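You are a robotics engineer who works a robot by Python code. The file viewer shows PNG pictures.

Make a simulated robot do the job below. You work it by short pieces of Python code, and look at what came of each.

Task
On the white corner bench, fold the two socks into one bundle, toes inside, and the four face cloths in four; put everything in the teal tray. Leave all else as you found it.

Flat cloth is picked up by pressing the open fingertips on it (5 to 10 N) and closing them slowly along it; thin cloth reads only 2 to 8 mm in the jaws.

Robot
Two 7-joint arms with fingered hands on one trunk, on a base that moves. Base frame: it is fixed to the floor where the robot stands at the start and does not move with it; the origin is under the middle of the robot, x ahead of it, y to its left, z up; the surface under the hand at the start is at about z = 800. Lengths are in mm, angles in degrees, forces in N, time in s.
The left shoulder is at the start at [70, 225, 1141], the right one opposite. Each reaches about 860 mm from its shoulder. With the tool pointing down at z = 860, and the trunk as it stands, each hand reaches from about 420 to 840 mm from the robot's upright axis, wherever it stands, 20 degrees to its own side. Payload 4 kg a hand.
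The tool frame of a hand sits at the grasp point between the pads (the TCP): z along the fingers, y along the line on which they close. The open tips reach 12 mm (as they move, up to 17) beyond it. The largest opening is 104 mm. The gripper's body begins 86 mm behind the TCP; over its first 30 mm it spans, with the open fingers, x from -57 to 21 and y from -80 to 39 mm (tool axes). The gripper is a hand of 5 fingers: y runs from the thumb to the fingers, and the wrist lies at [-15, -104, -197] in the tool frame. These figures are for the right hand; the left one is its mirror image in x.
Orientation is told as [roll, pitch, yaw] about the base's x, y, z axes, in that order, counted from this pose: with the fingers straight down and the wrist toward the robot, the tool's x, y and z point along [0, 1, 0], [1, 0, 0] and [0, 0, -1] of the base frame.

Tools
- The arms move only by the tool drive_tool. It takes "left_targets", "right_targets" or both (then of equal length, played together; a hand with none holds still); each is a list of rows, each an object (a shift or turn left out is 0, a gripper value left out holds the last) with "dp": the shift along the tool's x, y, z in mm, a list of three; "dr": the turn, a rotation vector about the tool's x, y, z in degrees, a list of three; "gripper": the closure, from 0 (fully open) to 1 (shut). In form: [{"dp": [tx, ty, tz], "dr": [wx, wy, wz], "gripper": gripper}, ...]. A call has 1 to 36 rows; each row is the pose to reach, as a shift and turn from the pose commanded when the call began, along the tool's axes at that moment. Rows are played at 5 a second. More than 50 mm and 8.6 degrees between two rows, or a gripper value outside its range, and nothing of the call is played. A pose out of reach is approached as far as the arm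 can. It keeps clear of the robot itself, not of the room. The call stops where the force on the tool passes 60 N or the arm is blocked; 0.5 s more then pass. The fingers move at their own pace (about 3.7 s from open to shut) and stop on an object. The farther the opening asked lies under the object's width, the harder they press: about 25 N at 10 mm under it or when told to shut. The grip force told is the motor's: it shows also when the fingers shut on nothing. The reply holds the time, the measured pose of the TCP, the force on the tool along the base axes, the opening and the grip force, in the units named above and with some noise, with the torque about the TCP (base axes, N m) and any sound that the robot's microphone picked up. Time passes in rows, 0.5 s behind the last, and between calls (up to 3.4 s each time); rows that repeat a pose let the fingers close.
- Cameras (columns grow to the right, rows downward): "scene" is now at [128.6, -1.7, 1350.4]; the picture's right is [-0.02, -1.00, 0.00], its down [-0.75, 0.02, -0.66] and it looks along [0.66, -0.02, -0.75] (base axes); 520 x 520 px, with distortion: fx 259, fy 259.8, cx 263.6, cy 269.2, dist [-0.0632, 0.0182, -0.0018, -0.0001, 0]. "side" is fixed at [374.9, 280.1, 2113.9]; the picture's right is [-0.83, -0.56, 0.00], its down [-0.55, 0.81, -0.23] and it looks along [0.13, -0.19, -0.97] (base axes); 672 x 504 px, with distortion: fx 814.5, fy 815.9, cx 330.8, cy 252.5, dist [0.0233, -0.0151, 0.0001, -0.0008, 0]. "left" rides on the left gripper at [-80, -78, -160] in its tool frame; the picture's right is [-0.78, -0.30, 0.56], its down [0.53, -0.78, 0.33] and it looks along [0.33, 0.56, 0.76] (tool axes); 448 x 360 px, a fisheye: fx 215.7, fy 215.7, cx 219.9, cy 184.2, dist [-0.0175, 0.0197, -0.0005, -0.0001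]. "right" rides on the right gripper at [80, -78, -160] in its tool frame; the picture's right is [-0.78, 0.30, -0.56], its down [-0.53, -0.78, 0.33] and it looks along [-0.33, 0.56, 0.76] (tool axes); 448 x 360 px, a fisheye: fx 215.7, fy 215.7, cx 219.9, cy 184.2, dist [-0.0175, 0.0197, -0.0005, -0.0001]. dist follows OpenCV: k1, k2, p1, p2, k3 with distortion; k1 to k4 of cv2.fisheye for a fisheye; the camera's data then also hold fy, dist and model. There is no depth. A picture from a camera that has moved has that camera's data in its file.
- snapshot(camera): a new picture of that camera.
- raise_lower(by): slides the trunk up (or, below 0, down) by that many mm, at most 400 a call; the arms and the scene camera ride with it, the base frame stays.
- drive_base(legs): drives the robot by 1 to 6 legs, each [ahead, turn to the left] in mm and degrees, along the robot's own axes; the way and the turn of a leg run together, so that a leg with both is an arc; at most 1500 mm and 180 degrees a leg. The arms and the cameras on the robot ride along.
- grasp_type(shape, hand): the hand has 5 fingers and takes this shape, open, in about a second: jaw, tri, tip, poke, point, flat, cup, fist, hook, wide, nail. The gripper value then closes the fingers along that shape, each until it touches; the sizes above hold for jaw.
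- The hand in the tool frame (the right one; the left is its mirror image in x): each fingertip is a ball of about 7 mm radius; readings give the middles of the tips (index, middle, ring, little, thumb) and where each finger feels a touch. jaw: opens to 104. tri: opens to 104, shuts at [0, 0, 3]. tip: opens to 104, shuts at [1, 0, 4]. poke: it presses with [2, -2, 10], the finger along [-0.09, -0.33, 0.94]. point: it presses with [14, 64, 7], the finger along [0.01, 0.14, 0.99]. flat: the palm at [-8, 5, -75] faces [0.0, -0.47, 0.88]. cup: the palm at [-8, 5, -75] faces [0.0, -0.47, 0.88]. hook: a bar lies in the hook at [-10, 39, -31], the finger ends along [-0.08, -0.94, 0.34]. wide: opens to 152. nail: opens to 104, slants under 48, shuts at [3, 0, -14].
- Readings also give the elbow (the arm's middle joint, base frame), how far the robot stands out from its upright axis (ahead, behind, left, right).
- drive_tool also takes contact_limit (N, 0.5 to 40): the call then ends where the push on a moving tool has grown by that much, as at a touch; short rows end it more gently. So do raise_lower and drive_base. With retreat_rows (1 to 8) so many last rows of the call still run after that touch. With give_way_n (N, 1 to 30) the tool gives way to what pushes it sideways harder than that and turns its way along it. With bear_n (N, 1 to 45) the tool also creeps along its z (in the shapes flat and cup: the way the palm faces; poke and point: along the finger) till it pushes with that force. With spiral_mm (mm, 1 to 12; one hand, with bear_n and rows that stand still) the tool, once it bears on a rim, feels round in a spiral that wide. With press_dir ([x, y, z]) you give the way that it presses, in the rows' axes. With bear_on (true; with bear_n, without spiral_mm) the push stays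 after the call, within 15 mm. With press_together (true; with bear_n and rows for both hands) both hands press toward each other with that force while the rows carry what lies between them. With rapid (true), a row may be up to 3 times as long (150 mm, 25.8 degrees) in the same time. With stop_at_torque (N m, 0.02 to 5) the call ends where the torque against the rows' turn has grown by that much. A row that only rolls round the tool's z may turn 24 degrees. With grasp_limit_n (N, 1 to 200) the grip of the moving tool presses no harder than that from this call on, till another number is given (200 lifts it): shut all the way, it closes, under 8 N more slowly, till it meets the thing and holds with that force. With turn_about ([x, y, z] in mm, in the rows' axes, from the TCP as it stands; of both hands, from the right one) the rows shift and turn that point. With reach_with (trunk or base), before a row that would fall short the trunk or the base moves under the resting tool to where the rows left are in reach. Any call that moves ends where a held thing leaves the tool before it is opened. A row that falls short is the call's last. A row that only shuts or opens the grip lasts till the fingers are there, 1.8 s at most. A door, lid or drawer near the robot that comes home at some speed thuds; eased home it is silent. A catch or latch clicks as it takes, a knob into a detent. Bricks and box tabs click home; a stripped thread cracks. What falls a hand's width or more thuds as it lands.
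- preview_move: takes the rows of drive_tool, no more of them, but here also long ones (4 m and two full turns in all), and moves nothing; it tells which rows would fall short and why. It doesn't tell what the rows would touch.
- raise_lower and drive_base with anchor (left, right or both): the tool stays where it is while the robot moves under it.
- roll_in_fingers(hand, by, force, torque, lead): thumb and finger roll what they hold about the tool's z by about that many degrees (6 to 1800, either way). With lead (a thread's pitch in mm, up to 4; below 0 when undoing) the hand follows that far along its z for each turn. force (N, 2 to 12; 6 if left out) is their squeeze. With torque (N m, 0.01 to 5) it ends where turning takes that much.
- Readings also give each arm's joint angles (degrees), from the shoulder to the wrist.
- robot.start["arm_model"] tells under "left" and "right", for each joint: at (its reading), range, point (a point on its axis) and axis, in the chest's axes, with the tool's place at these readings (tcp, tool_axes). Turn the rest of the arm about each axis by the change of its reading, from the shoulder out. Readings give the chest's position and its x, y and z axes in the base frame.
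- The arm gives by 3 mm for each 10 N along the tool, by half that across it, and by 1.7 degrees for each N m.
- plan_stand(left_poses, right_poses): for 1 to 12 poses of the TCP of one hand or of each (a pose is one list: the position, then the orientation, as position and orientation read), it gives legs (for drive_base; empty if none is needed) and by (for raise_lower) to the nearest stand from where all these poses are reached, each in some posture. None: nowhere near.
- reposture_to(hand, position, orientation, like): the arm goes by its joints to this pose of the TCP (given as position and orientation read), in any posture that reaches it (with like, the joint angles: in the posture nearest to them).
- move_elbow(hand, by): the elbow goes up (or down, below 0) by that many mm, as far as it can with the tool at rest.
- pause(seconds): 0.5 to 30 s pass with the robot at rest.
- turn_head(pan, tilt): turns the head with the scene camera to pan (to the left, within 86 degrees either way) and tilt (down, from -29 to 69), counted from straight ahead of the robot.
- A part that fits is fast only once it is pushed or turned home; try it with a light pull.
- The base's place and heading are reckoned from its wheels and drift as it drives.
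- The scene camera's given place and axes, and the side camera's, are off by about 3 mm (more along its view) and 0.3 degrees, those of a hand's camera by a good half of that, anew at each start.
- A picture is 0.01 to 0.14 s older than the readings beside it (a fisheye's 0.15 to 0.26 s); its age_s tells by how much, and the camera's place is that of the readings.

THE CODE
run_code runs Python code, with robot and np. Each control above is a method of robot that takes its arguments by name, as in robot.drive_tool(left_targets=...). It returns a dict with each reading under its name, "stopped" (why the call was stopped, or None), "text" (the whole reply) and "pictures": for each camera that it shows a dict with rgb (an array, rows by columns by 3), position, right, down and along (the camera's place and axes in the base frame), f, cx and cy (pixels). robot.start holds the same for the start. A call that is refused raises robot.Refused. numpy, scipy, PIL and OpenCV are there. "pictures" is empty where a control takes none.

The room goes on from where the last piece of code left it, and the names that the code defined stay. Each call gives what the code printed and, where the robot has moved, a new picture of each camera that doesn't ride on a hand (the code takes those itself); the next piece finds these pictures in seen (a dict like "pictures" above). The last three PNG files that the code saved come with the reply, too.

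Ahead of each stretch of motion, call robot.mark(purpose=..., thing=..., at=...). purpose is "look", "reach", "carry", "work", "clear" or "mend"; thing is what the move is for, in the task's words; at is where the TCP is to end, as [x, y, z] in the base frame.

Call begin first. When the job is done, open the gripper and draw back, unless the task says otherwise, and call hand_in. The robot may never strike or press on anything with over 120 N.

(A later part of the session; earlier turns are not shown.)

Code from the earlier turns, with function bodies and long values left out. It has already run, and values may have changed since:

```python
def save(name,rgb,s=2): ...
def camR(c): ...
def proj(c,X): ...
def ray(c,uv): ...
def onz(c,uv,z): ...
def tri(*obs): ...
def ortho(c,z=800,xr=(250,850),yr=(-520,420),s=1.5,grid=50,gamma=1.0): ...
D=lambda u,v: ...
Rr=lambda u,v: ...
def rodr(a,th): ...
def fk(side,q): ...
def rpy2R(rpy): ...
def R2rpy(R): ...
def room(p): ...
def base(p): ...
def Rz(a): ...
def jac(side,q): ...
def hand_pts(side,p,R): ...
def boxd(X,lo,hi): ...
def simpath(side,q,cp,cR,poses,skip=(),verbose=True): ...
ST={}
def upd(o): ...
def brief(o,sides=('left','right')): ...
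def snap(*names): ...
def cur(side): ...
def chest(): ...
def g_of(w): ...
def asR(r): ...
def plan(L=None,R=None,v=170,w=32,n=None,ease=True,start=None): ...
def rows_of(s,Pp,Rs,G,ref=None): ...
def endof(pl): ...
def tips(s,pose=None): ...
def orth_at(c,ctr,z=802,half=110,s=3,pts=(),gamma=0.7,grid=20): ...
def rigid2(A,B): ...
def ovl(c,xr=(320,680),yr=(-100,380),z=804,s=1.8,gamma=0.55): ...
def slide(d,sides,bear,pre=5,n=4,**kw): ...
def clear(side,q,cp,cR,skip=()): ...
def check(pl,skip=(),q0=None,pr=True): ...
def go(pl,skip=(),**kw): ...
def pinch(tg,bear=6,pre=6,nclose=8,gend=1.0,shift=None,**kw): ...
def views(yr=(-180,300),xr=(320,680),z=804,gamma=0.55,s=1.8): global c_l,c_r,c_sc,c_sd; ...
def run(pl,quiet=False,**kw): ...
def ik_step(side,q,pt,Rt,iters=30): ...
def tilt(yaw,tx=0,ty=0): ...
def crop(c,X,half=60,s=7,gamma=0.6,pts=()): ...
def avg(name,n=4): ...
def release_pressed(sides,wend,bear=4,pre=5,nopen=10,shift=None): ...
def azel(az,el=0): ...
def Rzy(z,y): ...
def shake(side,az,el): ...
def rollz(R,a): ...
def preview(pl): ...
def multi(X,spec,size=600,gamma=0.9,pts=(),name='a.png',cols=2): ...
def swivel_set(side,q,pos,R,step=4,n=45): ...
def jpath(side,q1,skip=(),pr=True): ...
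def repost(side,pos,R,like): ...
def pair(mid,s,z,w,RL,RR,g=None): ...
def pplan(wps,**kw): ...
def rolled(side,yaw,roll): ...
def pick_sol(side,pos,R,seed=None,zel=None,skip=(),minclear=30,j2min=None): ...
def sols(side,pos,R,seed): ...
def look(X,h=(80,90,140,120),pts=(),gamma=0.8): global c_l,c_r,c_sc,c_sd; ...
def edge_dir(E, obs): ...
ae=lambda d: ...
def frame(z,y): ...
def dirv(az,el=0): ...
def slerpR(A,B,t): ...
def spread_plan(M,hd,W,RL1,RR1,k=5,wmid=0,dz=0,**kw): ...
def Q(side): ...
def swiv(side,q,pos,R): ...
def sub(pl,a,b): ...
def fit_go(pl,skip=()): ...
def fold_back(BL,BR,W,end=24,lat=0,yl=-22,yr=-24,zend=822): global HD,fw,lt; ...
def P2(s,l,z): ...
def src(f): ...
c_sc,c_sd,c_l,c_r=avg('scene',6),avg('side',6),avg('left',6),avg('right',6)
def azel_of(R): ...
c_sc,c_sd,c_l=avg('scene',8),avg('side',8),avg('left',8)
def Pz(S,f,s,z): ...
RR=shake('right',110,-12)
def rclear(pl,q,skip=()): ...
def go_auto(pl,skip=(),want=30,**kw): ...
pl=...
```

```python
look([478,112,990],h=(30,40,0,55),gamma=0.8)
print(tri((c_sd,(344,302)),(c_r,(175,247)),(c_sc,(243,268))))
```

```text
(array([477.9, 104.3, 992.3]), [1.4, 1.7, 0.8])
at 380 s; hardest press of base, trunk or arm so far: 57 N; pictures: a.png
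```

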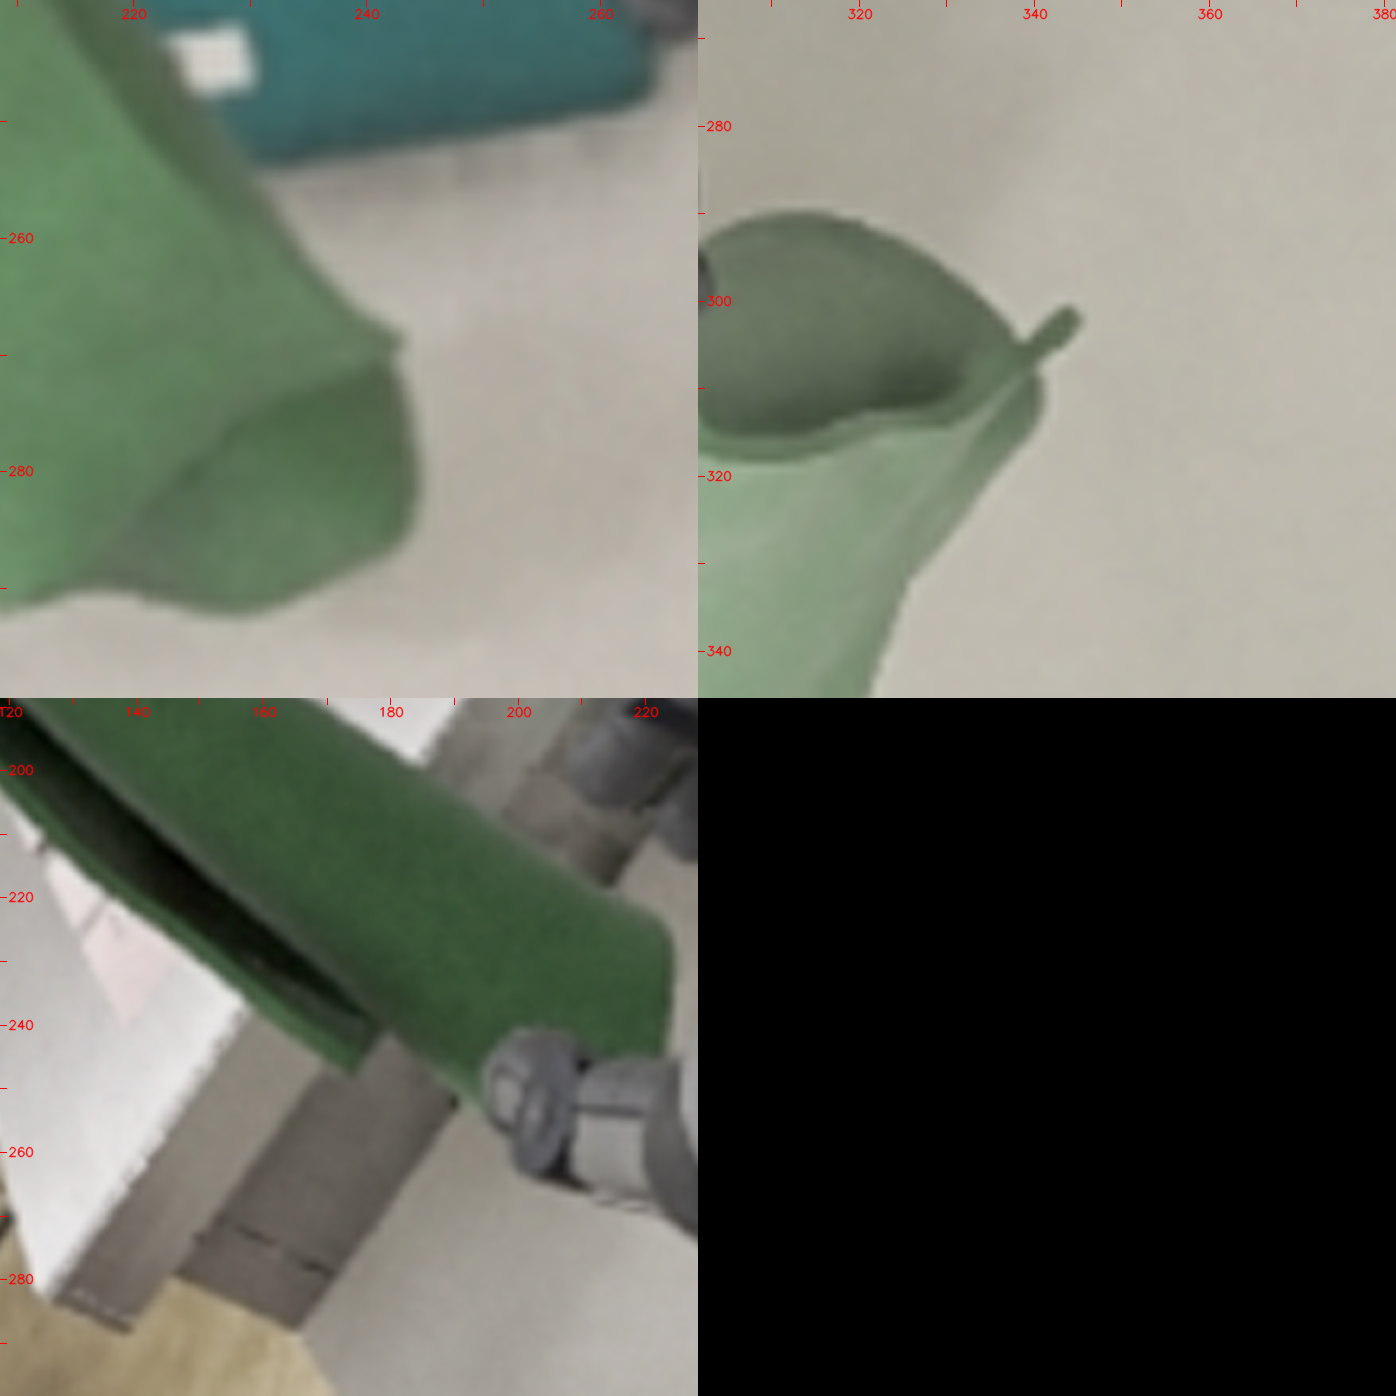

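```python
RR=shake('right',84,-16)
T=np.array([484.5,122,1002.])
pl=plan(R=[(T-48*dirv(80,-10),RR,g_of(30)),(T,RR,g_of(29))],v=90,w=26)
o=go_auto(pl,want=10)
o=go(plan(R=[(T,RR,1.0)],n=7,ease=False),grasp_limit_n=14)
look([485,120,1000],h=(35,45,0,60),gamma=0.8)
```

```text
right rows 10 maxerr 0.1 q [19, 19, -45, 105, 66, -35, 42] elb [  80. -179.  980.] worst ('wallR', 46, 4) min|j6| 35
hands gap min 130 at 9 OK
t 381.9 stopped: None
  right [484.7, 122.2, 1001.5] [74.1, -0.1, -5.8] F [-1.5, -4.0, -0.3] w 29.2 gf 0.0 q [19, 18, -44, 105, 67, -35, 41] elb [79.0, -174.0, 978.0]
  * right joints allow a turn about the tool's z of: [150.0, -10.0]
  * hardest press of base, trunk or arm so far: 57 N
  * stops so far: 2
right rows 7 maxerr 0.1 q [19, 18, -44, 105, 66, -36, 41] elb [  78. -173.  978.] worst ('wallR', 85, 0) min|j6| 35
hands gap min 130 at 6 OK
t 384.2 stopped: None
  right [484.5, 122.1, 1002.5] [74.1, 0.0, -5.8] F [-1.2, -3.9, -0.5] w 10.0 gf 14.1 q [19, 18, -44, 105, 67, -36, 41] elb [79.0, -174.0, 978.0]
  * right joints allow a turn about the tool's z of: [150.0, -10.0]
  * hardest press of base, trunk or arm so far: 57 N
  * stops so far: 2
at 385 s; hardest press of base, trunk or arm so far: 57 N; pictures: scene, side, a.png
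```

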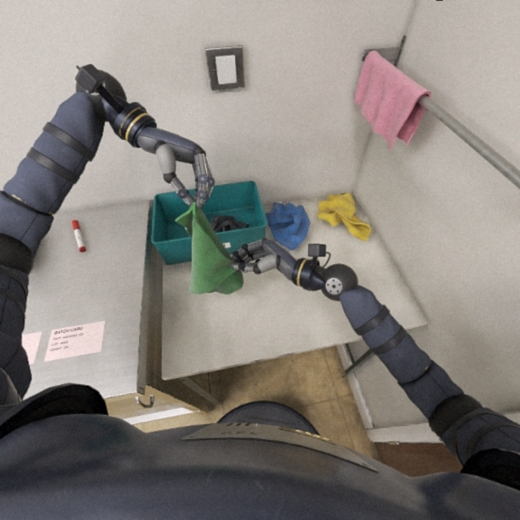

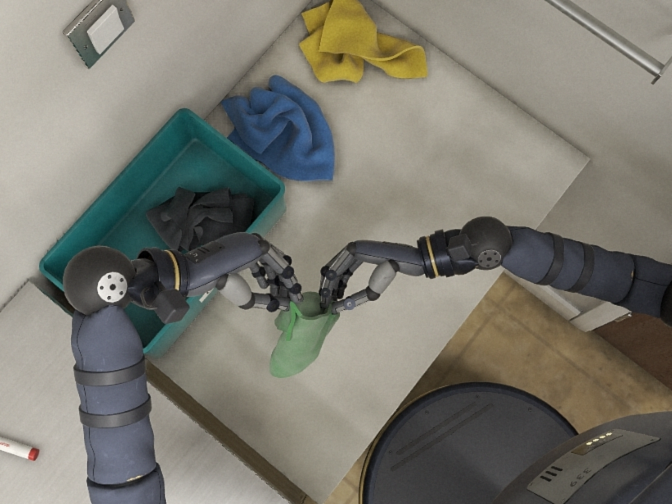

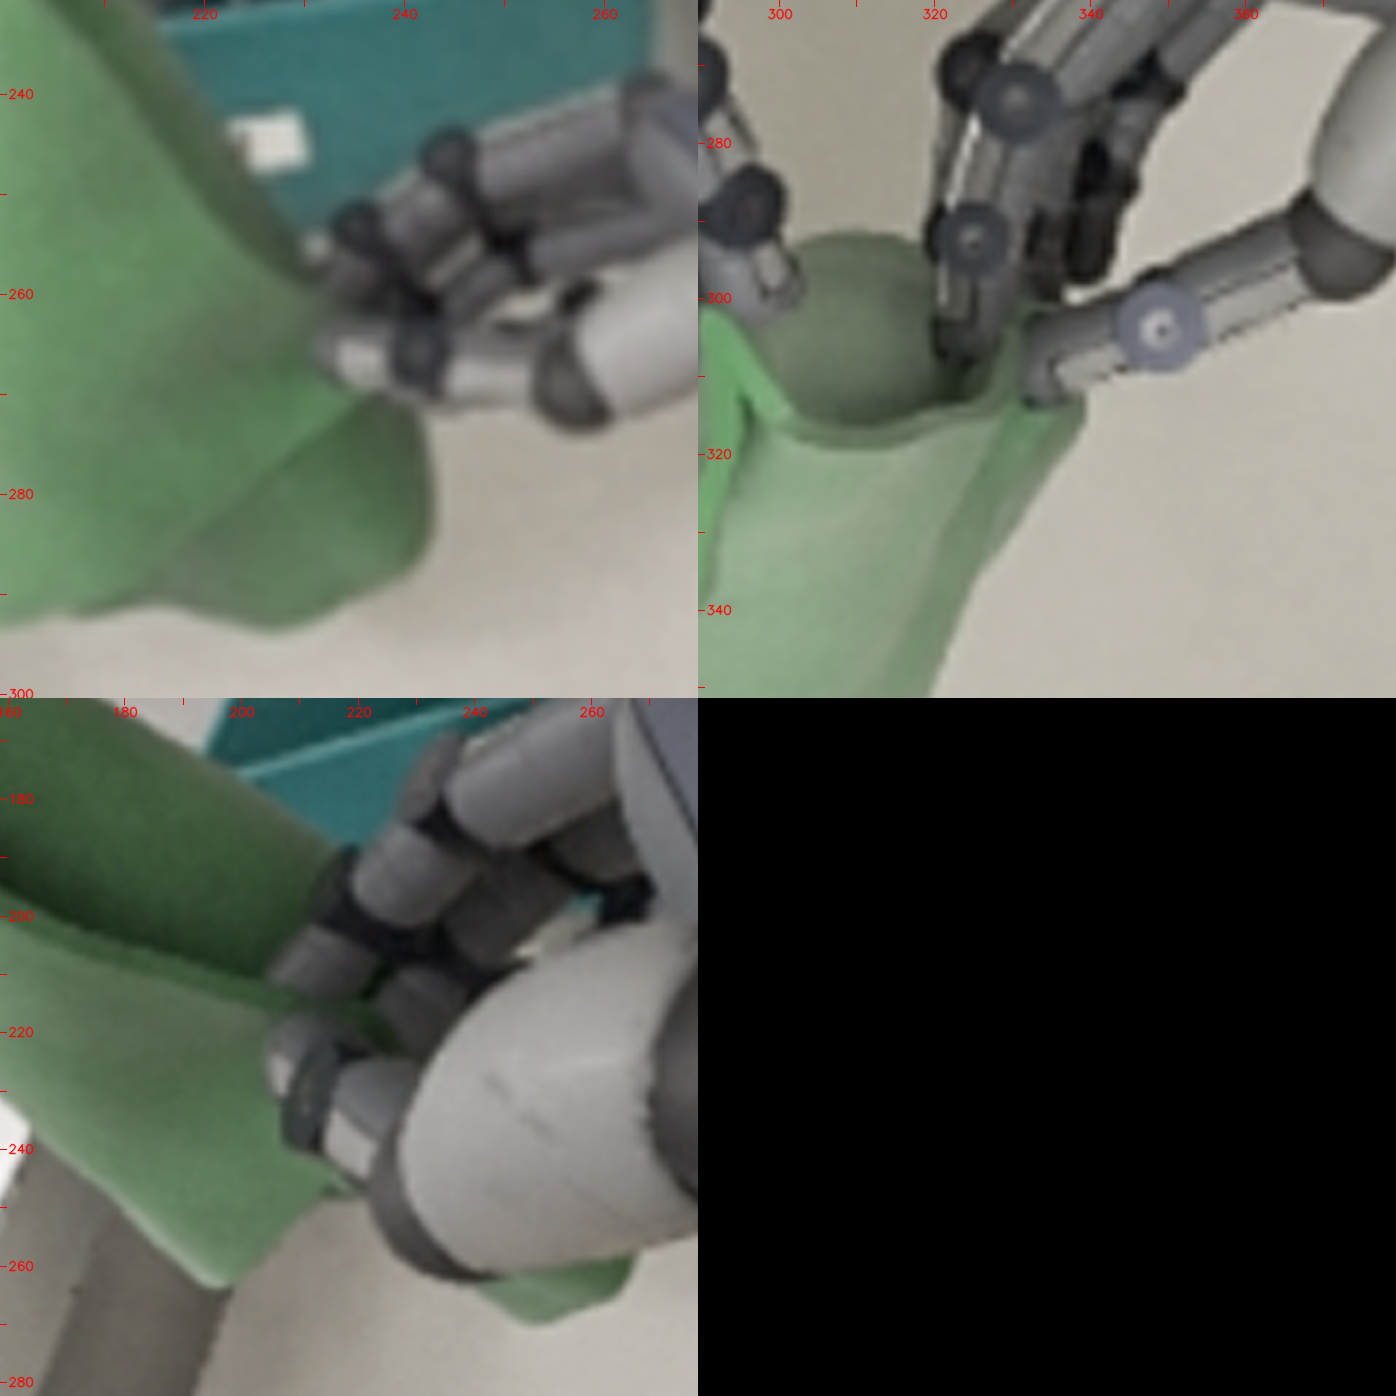

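```python
HD=-10; fw=dirv(HD); lt=dirv(HD+90)
pl=spread_plan((590,95,1075),HD,174,rolled('left',-100,38),rolled('right',-20,32),wmid=6,w=26)
robot.mark(purpose="work",thing="green face cloth",at=[605,181,1075])
o=go_auto(pl,want=25)
```

```text
left rows 11 maxerr 0.2 q [64, 36, -46, 60, 110, -107, -36] elb [ 500.  429. 1166.] worst ('wallB', 95, 10) min|j6| 98
right rows 11 maxerr 0.1 q [49, 15, -45, 103, 36, -79, 64] elb [ 214. -211. 1074.] worst ('wallR', 56, 7) min|j6| 37
hands gap min 120 at 4 OK
t 387.1 stopped: None
  left [605.5, 180.4, 1075.2] [-37.5, 0.2, -100.0] F [-1.2, 3.5, 1.2] w 1.9 gf 14.3 q [64, 36, -45, 61, 109, -107, -36] elb [499.0, 429.0, 1165.0]
  right [574.5, 9.5, 1075.1] [31.9, 0.0, -20.0] F [-1.2, -0.7, -2.2] w 3.3 gf 13.7 q [49, 14, -45, 104, 35, -79, 64] elb [214.0, -209.0, 1072.0]
  * left joints allow a turn about the tool's z of: [20.0, -180.0]
  * right joints allow a turn about the tool's z of: [130.0, -200.0]
  * hardest press of base, trunk or arm so far: 57 N
  * stops so far: 2
at 387 s; hardest press of base, trunk or arm so far: 57 N; pictures: scene, side
```

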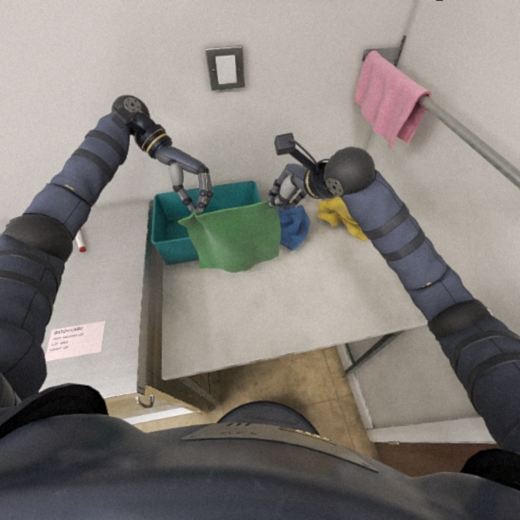

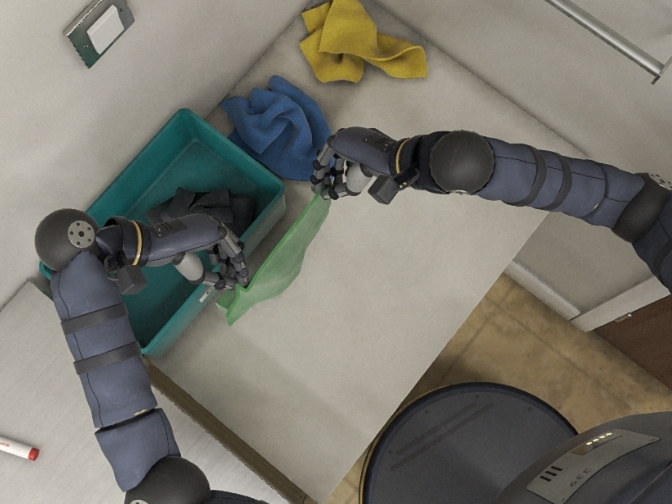

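```python
look([590,105,980],h=(75,110,150,150))
```

```text
at 389 s; hardest press of base, trunk or arm so far: 57 N; pictures: a.png
```

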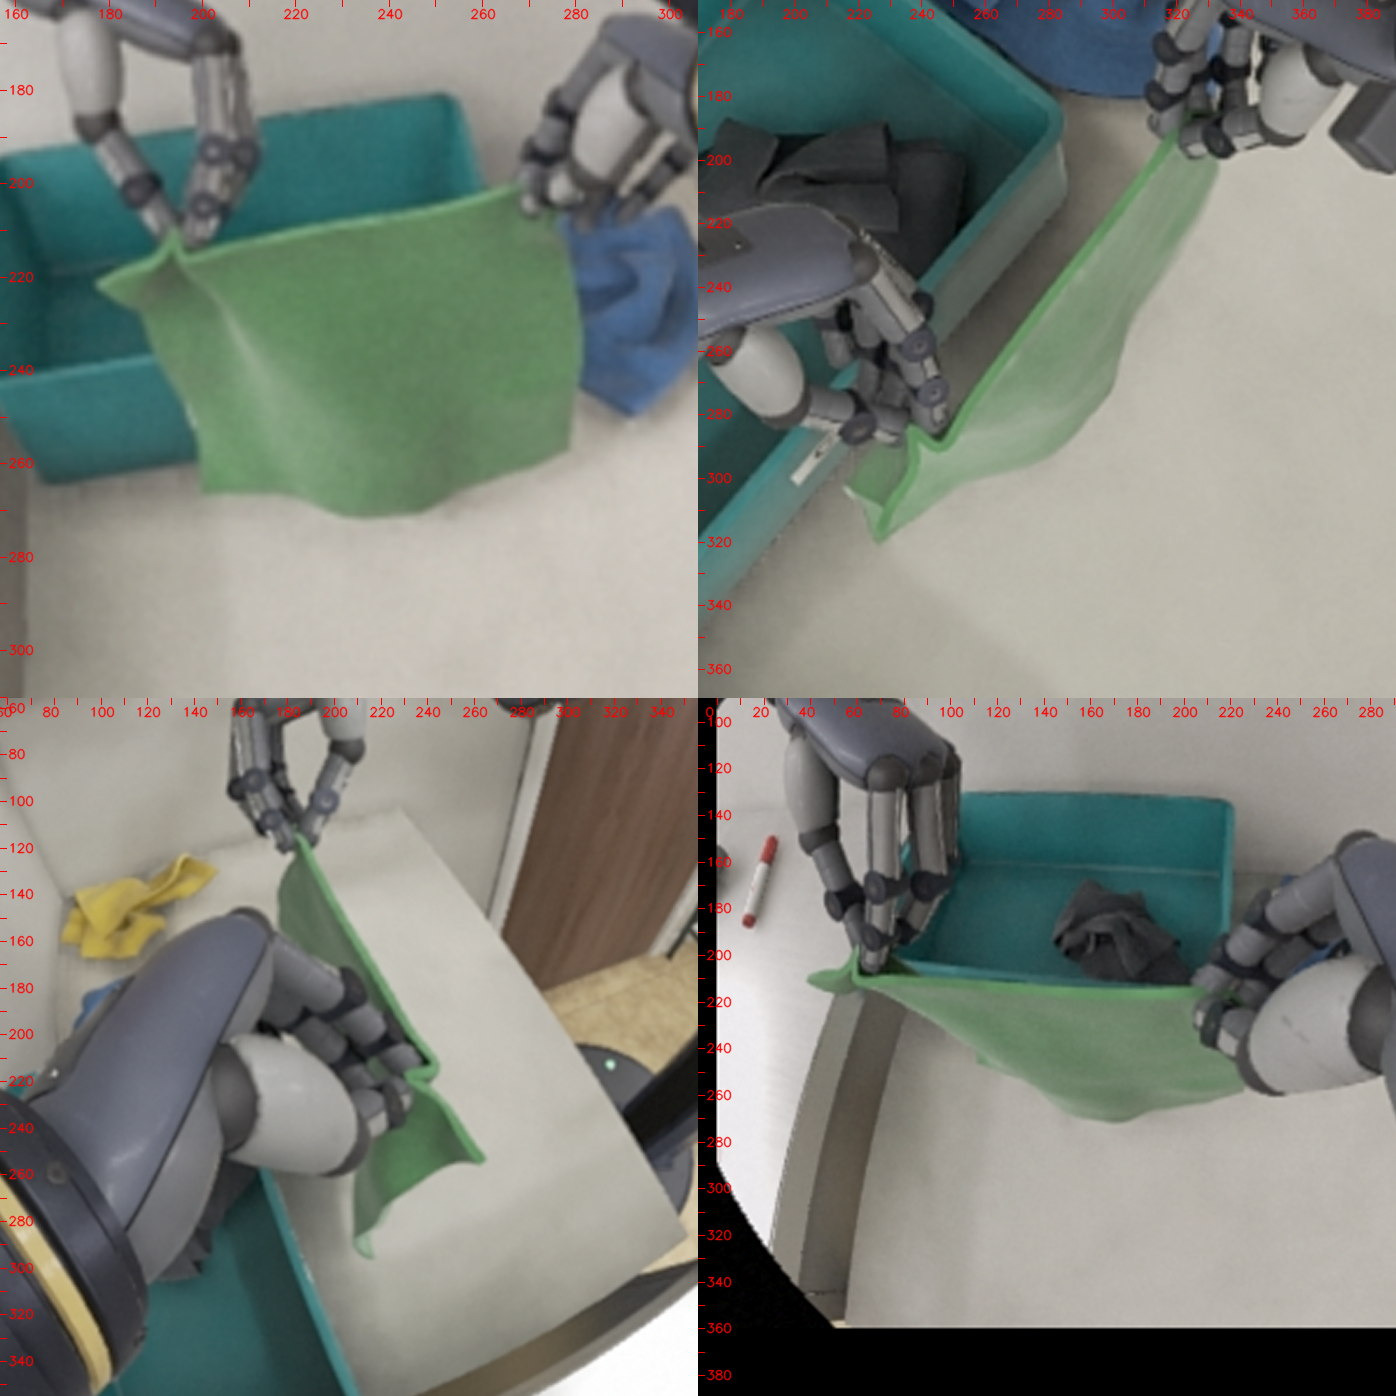

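```python
M0=np.array([590,88.])
wps=[pair(M0,s,z,174,rolled('left',-100,rl),rolled('right',yr,rr),1.0) for s,z,rl,yr,rr in
     [(28,1058,36,-20,31),(8,1040,33,-20,30),(-38,1020,28,-19,27),(-92,976,20,-17,22),(-150,912,11,-14,16),(-193,853,4,-11,11),(-200,829,1,-10,9)]]
pl=pplan(wps,v=135,w=25)
robot.mark(purpose="work",thing="green face cloth",at=wps[-1][0][0].round().tolist())
o=go_auto(pl,want=25)
views(yr=(-80,300),xr=(320,650),s=2.2,gamma=0.7)
```

```text
left rows 16 maxerr 0.2 q [12, 59, -50, 120, 67, -47, -35] elb [ 353.  596. 1097.] worst ('wallB', 72, 1) min|j6| 47
right rows 16 maxerr 0.1 q [21, 28, -70, 118, 1, -72, 65] elb [  59. -219.  998.] worst ('wallR', 34, 12) min|j6| 72
hands gap min 113 at 15 OK
t 393.0 stopped: None
  left [406.5, 209.1, 830.1] [-1.3, -0.1, -100.1] F [1.5, 0.3, -0.5] w 1.5 gf 14.0 q [13, 59, -50, 120, 67, -47, -34] elb [354.0, 597.0, 1099.0]
  right [377.4, 36.5, 828.6] [8.8, 0.2, -10.0] F [-0.7, -2.1, 1.4] w 3.3 gf 14.0 q [22, 28, -70, 118, 2, -72, 66] elb [61.0, -221.0, 999.0]
  * left joints allow a turn about the tool's z of: [220.0, -160.0]
  * right joints allow a turn about the tool's z of: [70.0, -70.0]
  * hardest press of base, trunk or arm so far: 57 N
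  * stops so far: 2
at 393 s; hardest press of base, trunk or arm so far: 57 N; pictures: scene, side, hands.png, o1.png
```

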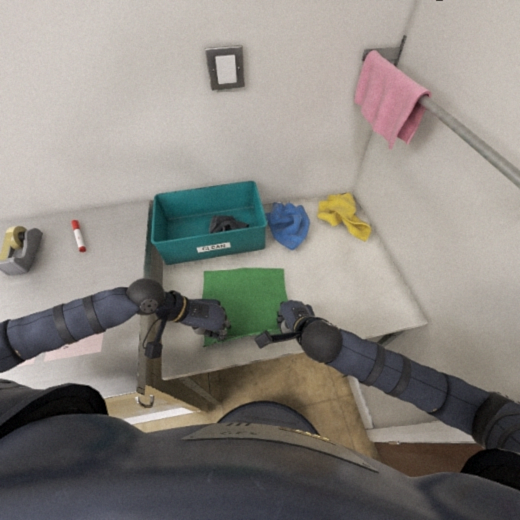

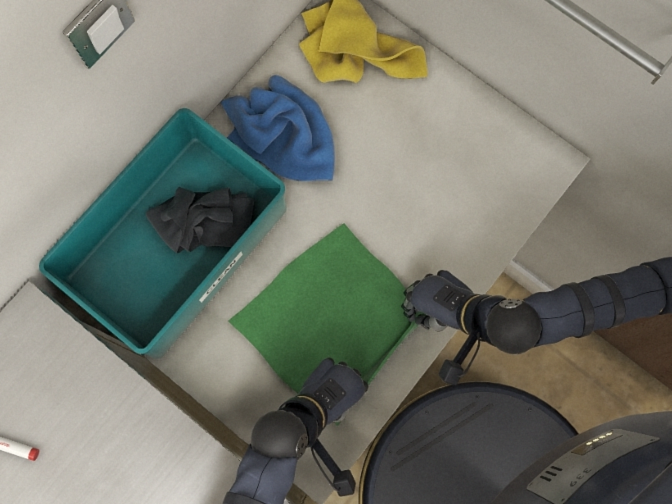

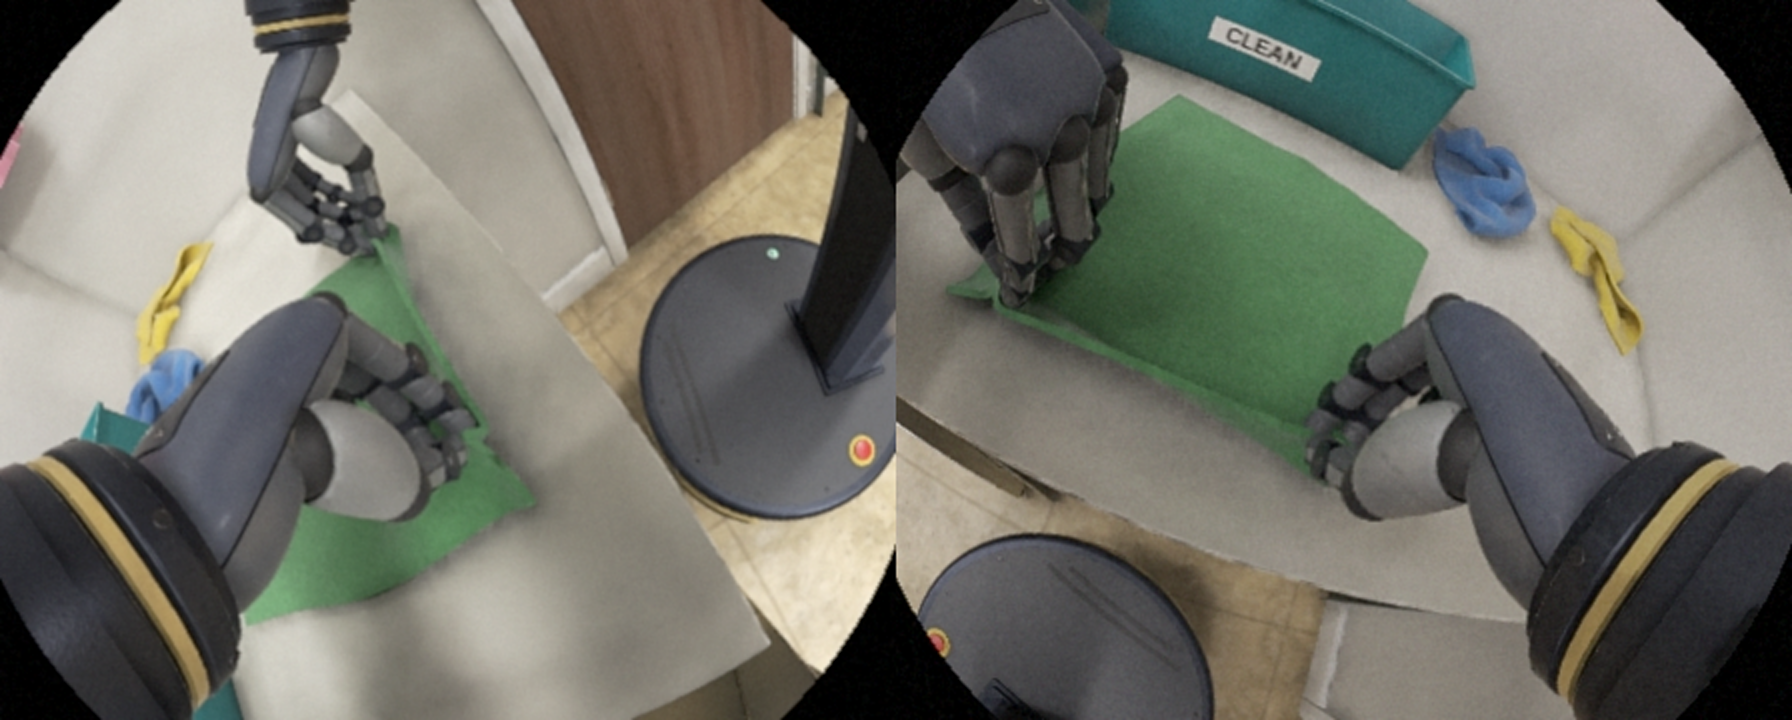

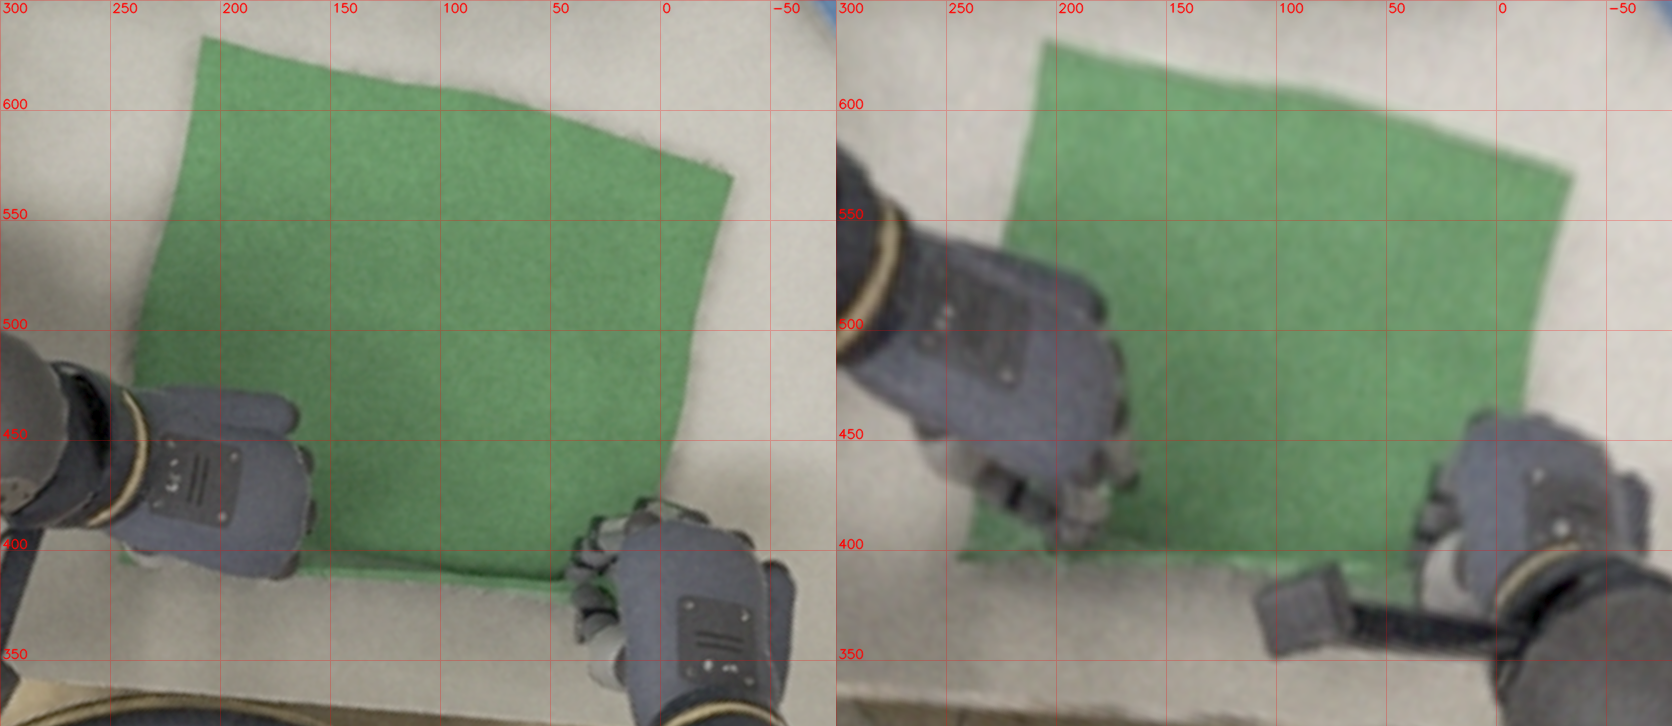

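```python
pL,RLc=cur('left'); pR,RRc=cur('right')
robot.mark(purpose="clear",thing="green face cloth",at=(pL-fw*10).round().tolist())
o=go(plan(L=[(pL-fw*8+lt*10+[0,0,2],RLc,g_of(42))],R=[(pR-fw*24+[0,0,2],RRc,g_of(42))],n=7,ease=False))
views(yr=(-80,300),xr=(320,650),s=2.2,gamma=0.7)
```

```text
left rows 7 maxerr 0.0 q [11, 62, -50, 121, 68, -45, -35] elb [ 350.  607. 1110.] worst ('counter', 73, 6) min|j6| 45
right rows 7 maxerr 0.0 q [20, 30, -71, 122, -1, -74, 67] elb [  45. -223.  998.] worst ('wallR', 33, 6) min|j6| 73
hands gap min 116 at 0 OK
t 394.8 stopped: None
  left [400.9, 220.0, 832.6] [-1.3, 0.0, -100.1] F [0.4, -0.4, -1.6] w 40.7 gf 0.0 q [11, 62, -50, 121, 68, -46, -35] elb [351.0, 607.0, 1109.0]
  right [353.6, 41.5, 831.3] [8.9, 0.2, -10.0] F [0.9, -2.0, -0.2] w 40.0 gf 0.1 q [19, 30, -71, 122, -1, -74, 67] elb [45.0, -222.0, 997.0]
  * left joints allow a turn about the tool's z of: [220.0, -160.0]
  * right joints allow a turn about the tool's z of: [70.0, -70.0]
  * hardest press of base, trunk or arm so far: 57 N
  * stops so far: 2
at 395 s; hardest press of base, trunk or arm so far: 57 N; pictures: scene, side, hands.png, o1.png
```

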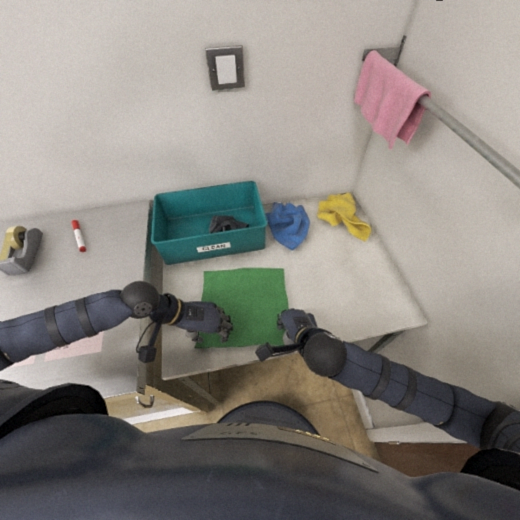

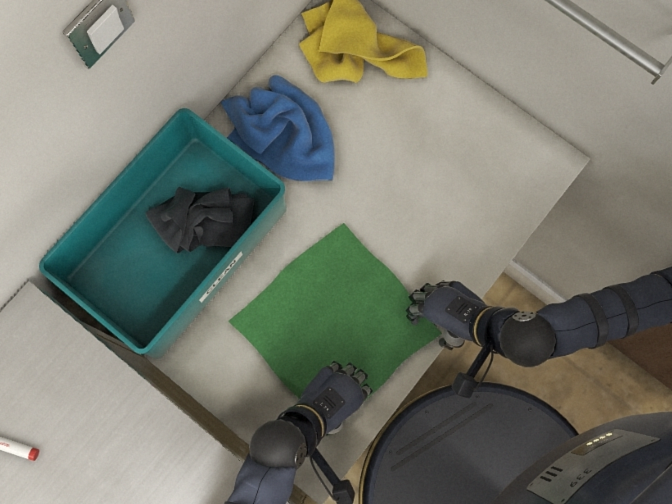

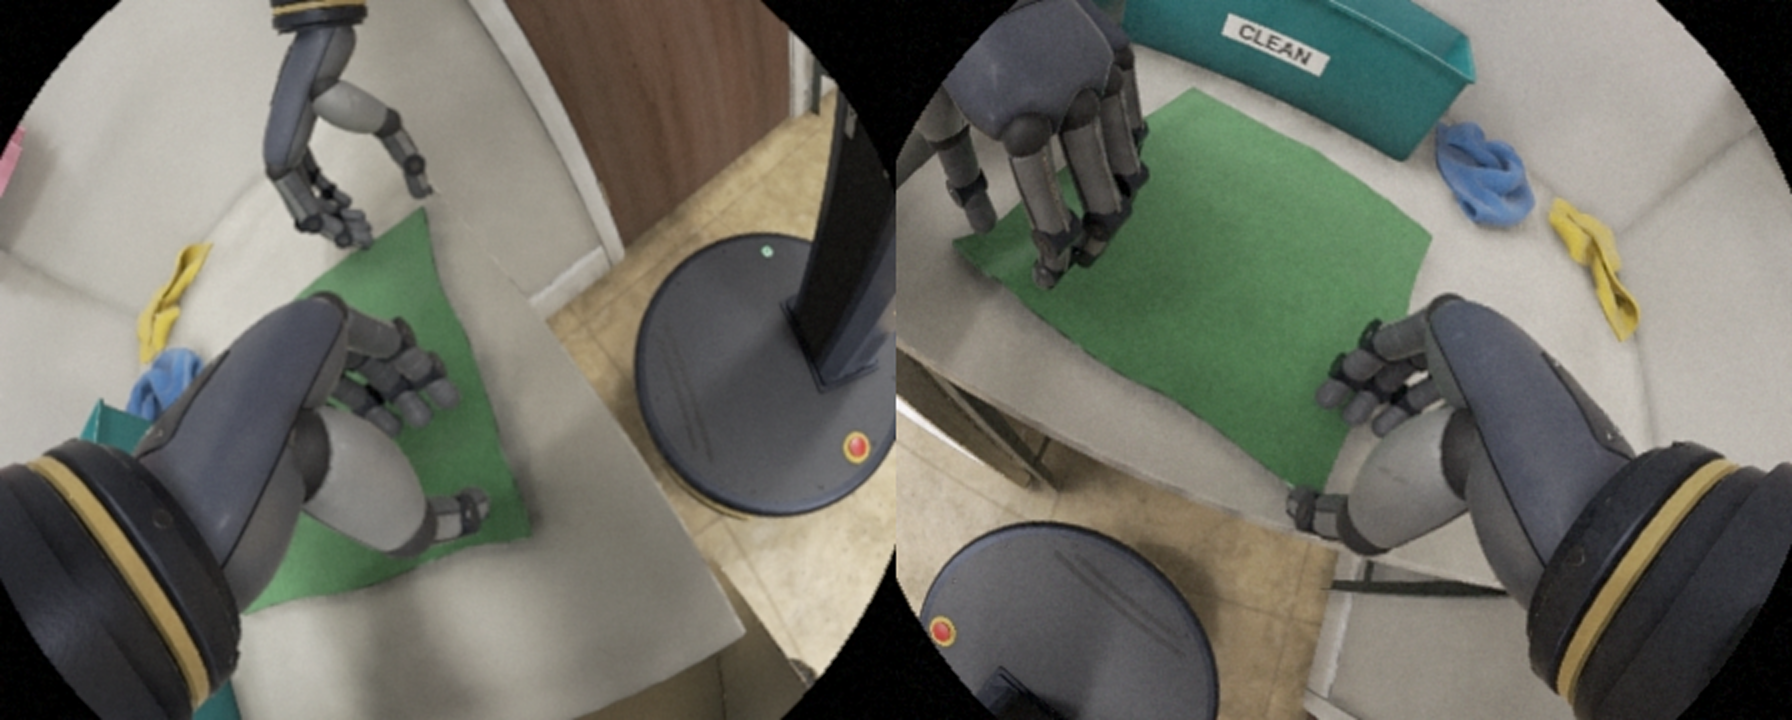

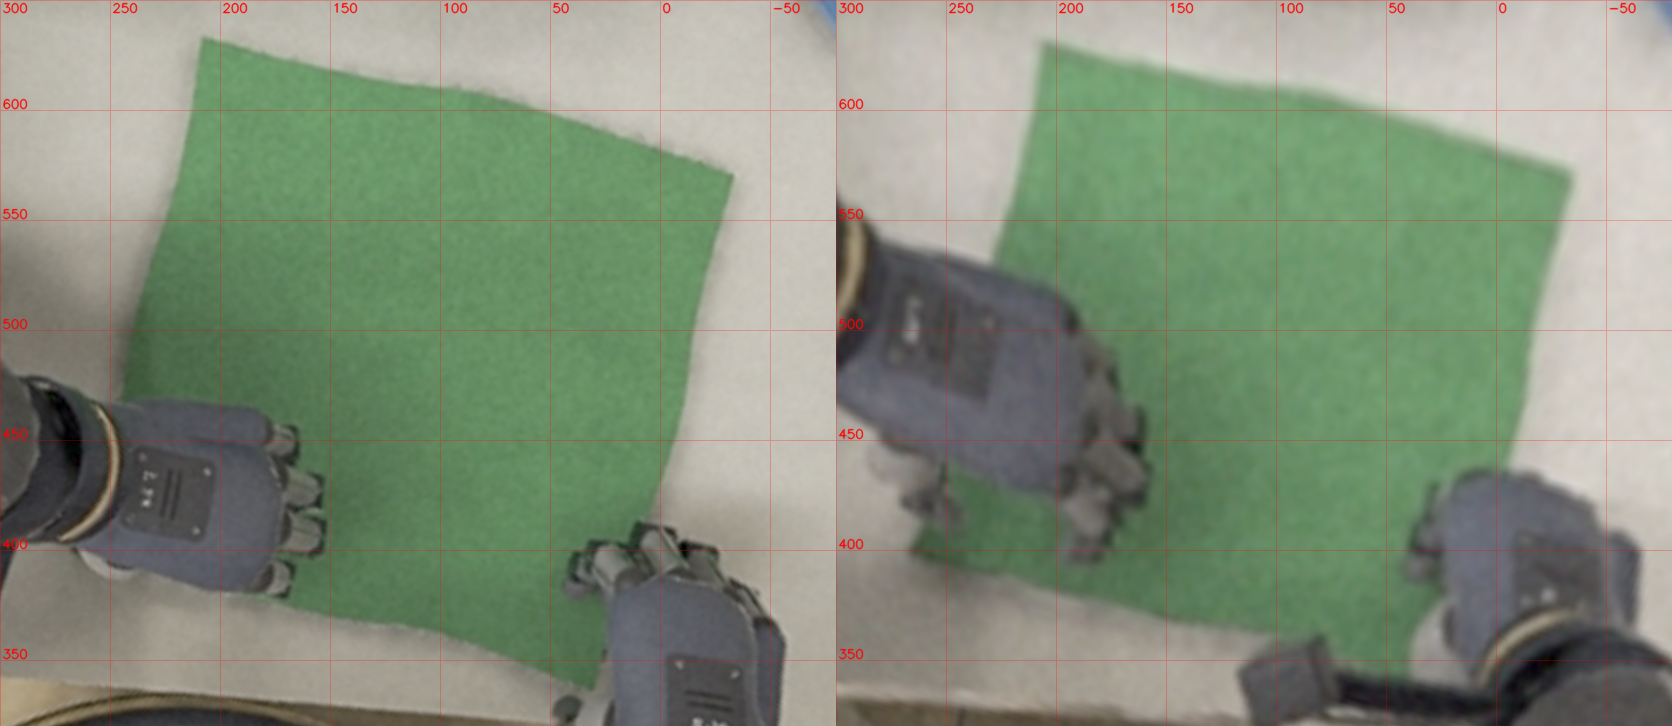

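```python
def midline(FL,FR,NL,NR,inset=27):
    global HD,fw,lt
    a=(np.array(FL,float)+NL)/2; b=(np.array(FR,float)+NR)/2; d=a-b
    HD=np.degrees(np.arctan2(d[1],d[0]))-90; fw=dirv(HD); lt=dirv(HD+90)
    return np.r_[a,0]-lt*inset, np.r_[b,0]+lt*inset
TL,TR_=midline((633,208),(571,-33),(398,267),(337,30)); print(HD,TL,TR_)
pL,RLc=cur('left'); pR,RRc=cur('right')
RL=rolled('left',HD-9,5); RR=rolled('right',HD+9,5)
Z=lambda z:np.array([0,0,z],float)
pl=plan(L=[(pL+[6,0,22],slerpR(RLc,RL,0.1),g_of(42)),(TL-fw*25+Z(850),slerpR(RLc,RL,0.8),g_of(42)),(TL+Z(822),RL,g_of(42))],
        R=[(pR+[6,0,22],RRc,g_of(42)),(TR_-fw*25+Z(850),RR,g_of(42)),(TR_+Z(822),RR,g_of(42))],v=120,w=34)
robot.mark(purpose="reach",thing="green face cloth",at=(TL+Z(818)).round().tolist())
o=go_auto(pl,want=20)
robot.mark(purpose="work",thing="green face cloth",at=(TL+Z(814)).round().tolist())
o=pinch({'left':TL+Z(817),'right':TR_+Z(817)},bear=7,pre=5,grasp_limit_n=14)
views(yr=(-80,300),xr=(320,650),s=2.2,gamma=0.7)
```

```text
-14.430409688419118 [508.77149398 211.35182212   0.        ] [460.72850602  24.64817788   0.        ]
left rows 13 maxerr 0.2 q [-4, 40, -28, 120, 10, -63, 46] elb [ 275.  554. 1014.] worst ('counter', 35, 12) min|j6| 43
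right rows 13 maxerr 0.2 q [31, 21, -69, 103, 10, -68, 56] elb [ 124. -206. 1009.] worst ('wallR', 34, 0) min|j6| 68
hands gap min 29 at 12 OK
t 397.7 stopped: None
  left [508.5, 212.2, 821.4] [-5.1, 0.1, -23.2] F [-0.4, -0.3, 0.1] w 41.1 gf 0.1 q [-4, 40, -28, 120, 10, -63, 46] elb [276.0, 555.0, 1015.0]
  right [461.1, 23.9, 822.1] [5.1, -0.1, -5.4] F [-0.3, -1.2, 0.4] w 40.3 gf 0.1 q [32, 21, -69, 103, 10, -68, 56] elb [124.0, -208.0, 1011.0]
  * left joints allow a turn about the tool's z of: [230.0, -90.0]
  * right joints allow a turn about the tool's z of: [70.0, -210.0]
  * hardest press of base, trunk or arm so far: 57 N
  * stops so far: 2
t 401.9 stopped: None
  left [509.6, 209.4, 813.3] [-5.0, -0.5, -23.3] F [1.4, -0.7, 7.6] w 9.2 gf 14.3 q [-4, 39, -28, 118, 9, -61, 46] elb [273.0, 551.0, 1012.0]
  right [462.0, 26.0, 813.2] [5.1, -0.7, -5.4] F [1.3, -1.7, 6.4] w 11.1 gf 14.8 q [31, 21, -70, 101, 9, -66, 56] elb [123.0, -204.0, 1007.0]
  * left_mean force: [1.11, -0.36, 6.73]
  * right_mean force: [1.21, -1.86, 6.53]
  * left joints allow a turn about the tool's z of: [230.0, -100.0]
  * right joints allow a turn about the tool's z of: [70.0, -210.0]
  * hardest press of base, trunk or arm so far: 57 N
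  * stops so far: 2
at 402 s; hardest press of base, trunk or arm so far: 57 N; pictures: scene, side, hands.png, o1.png
```

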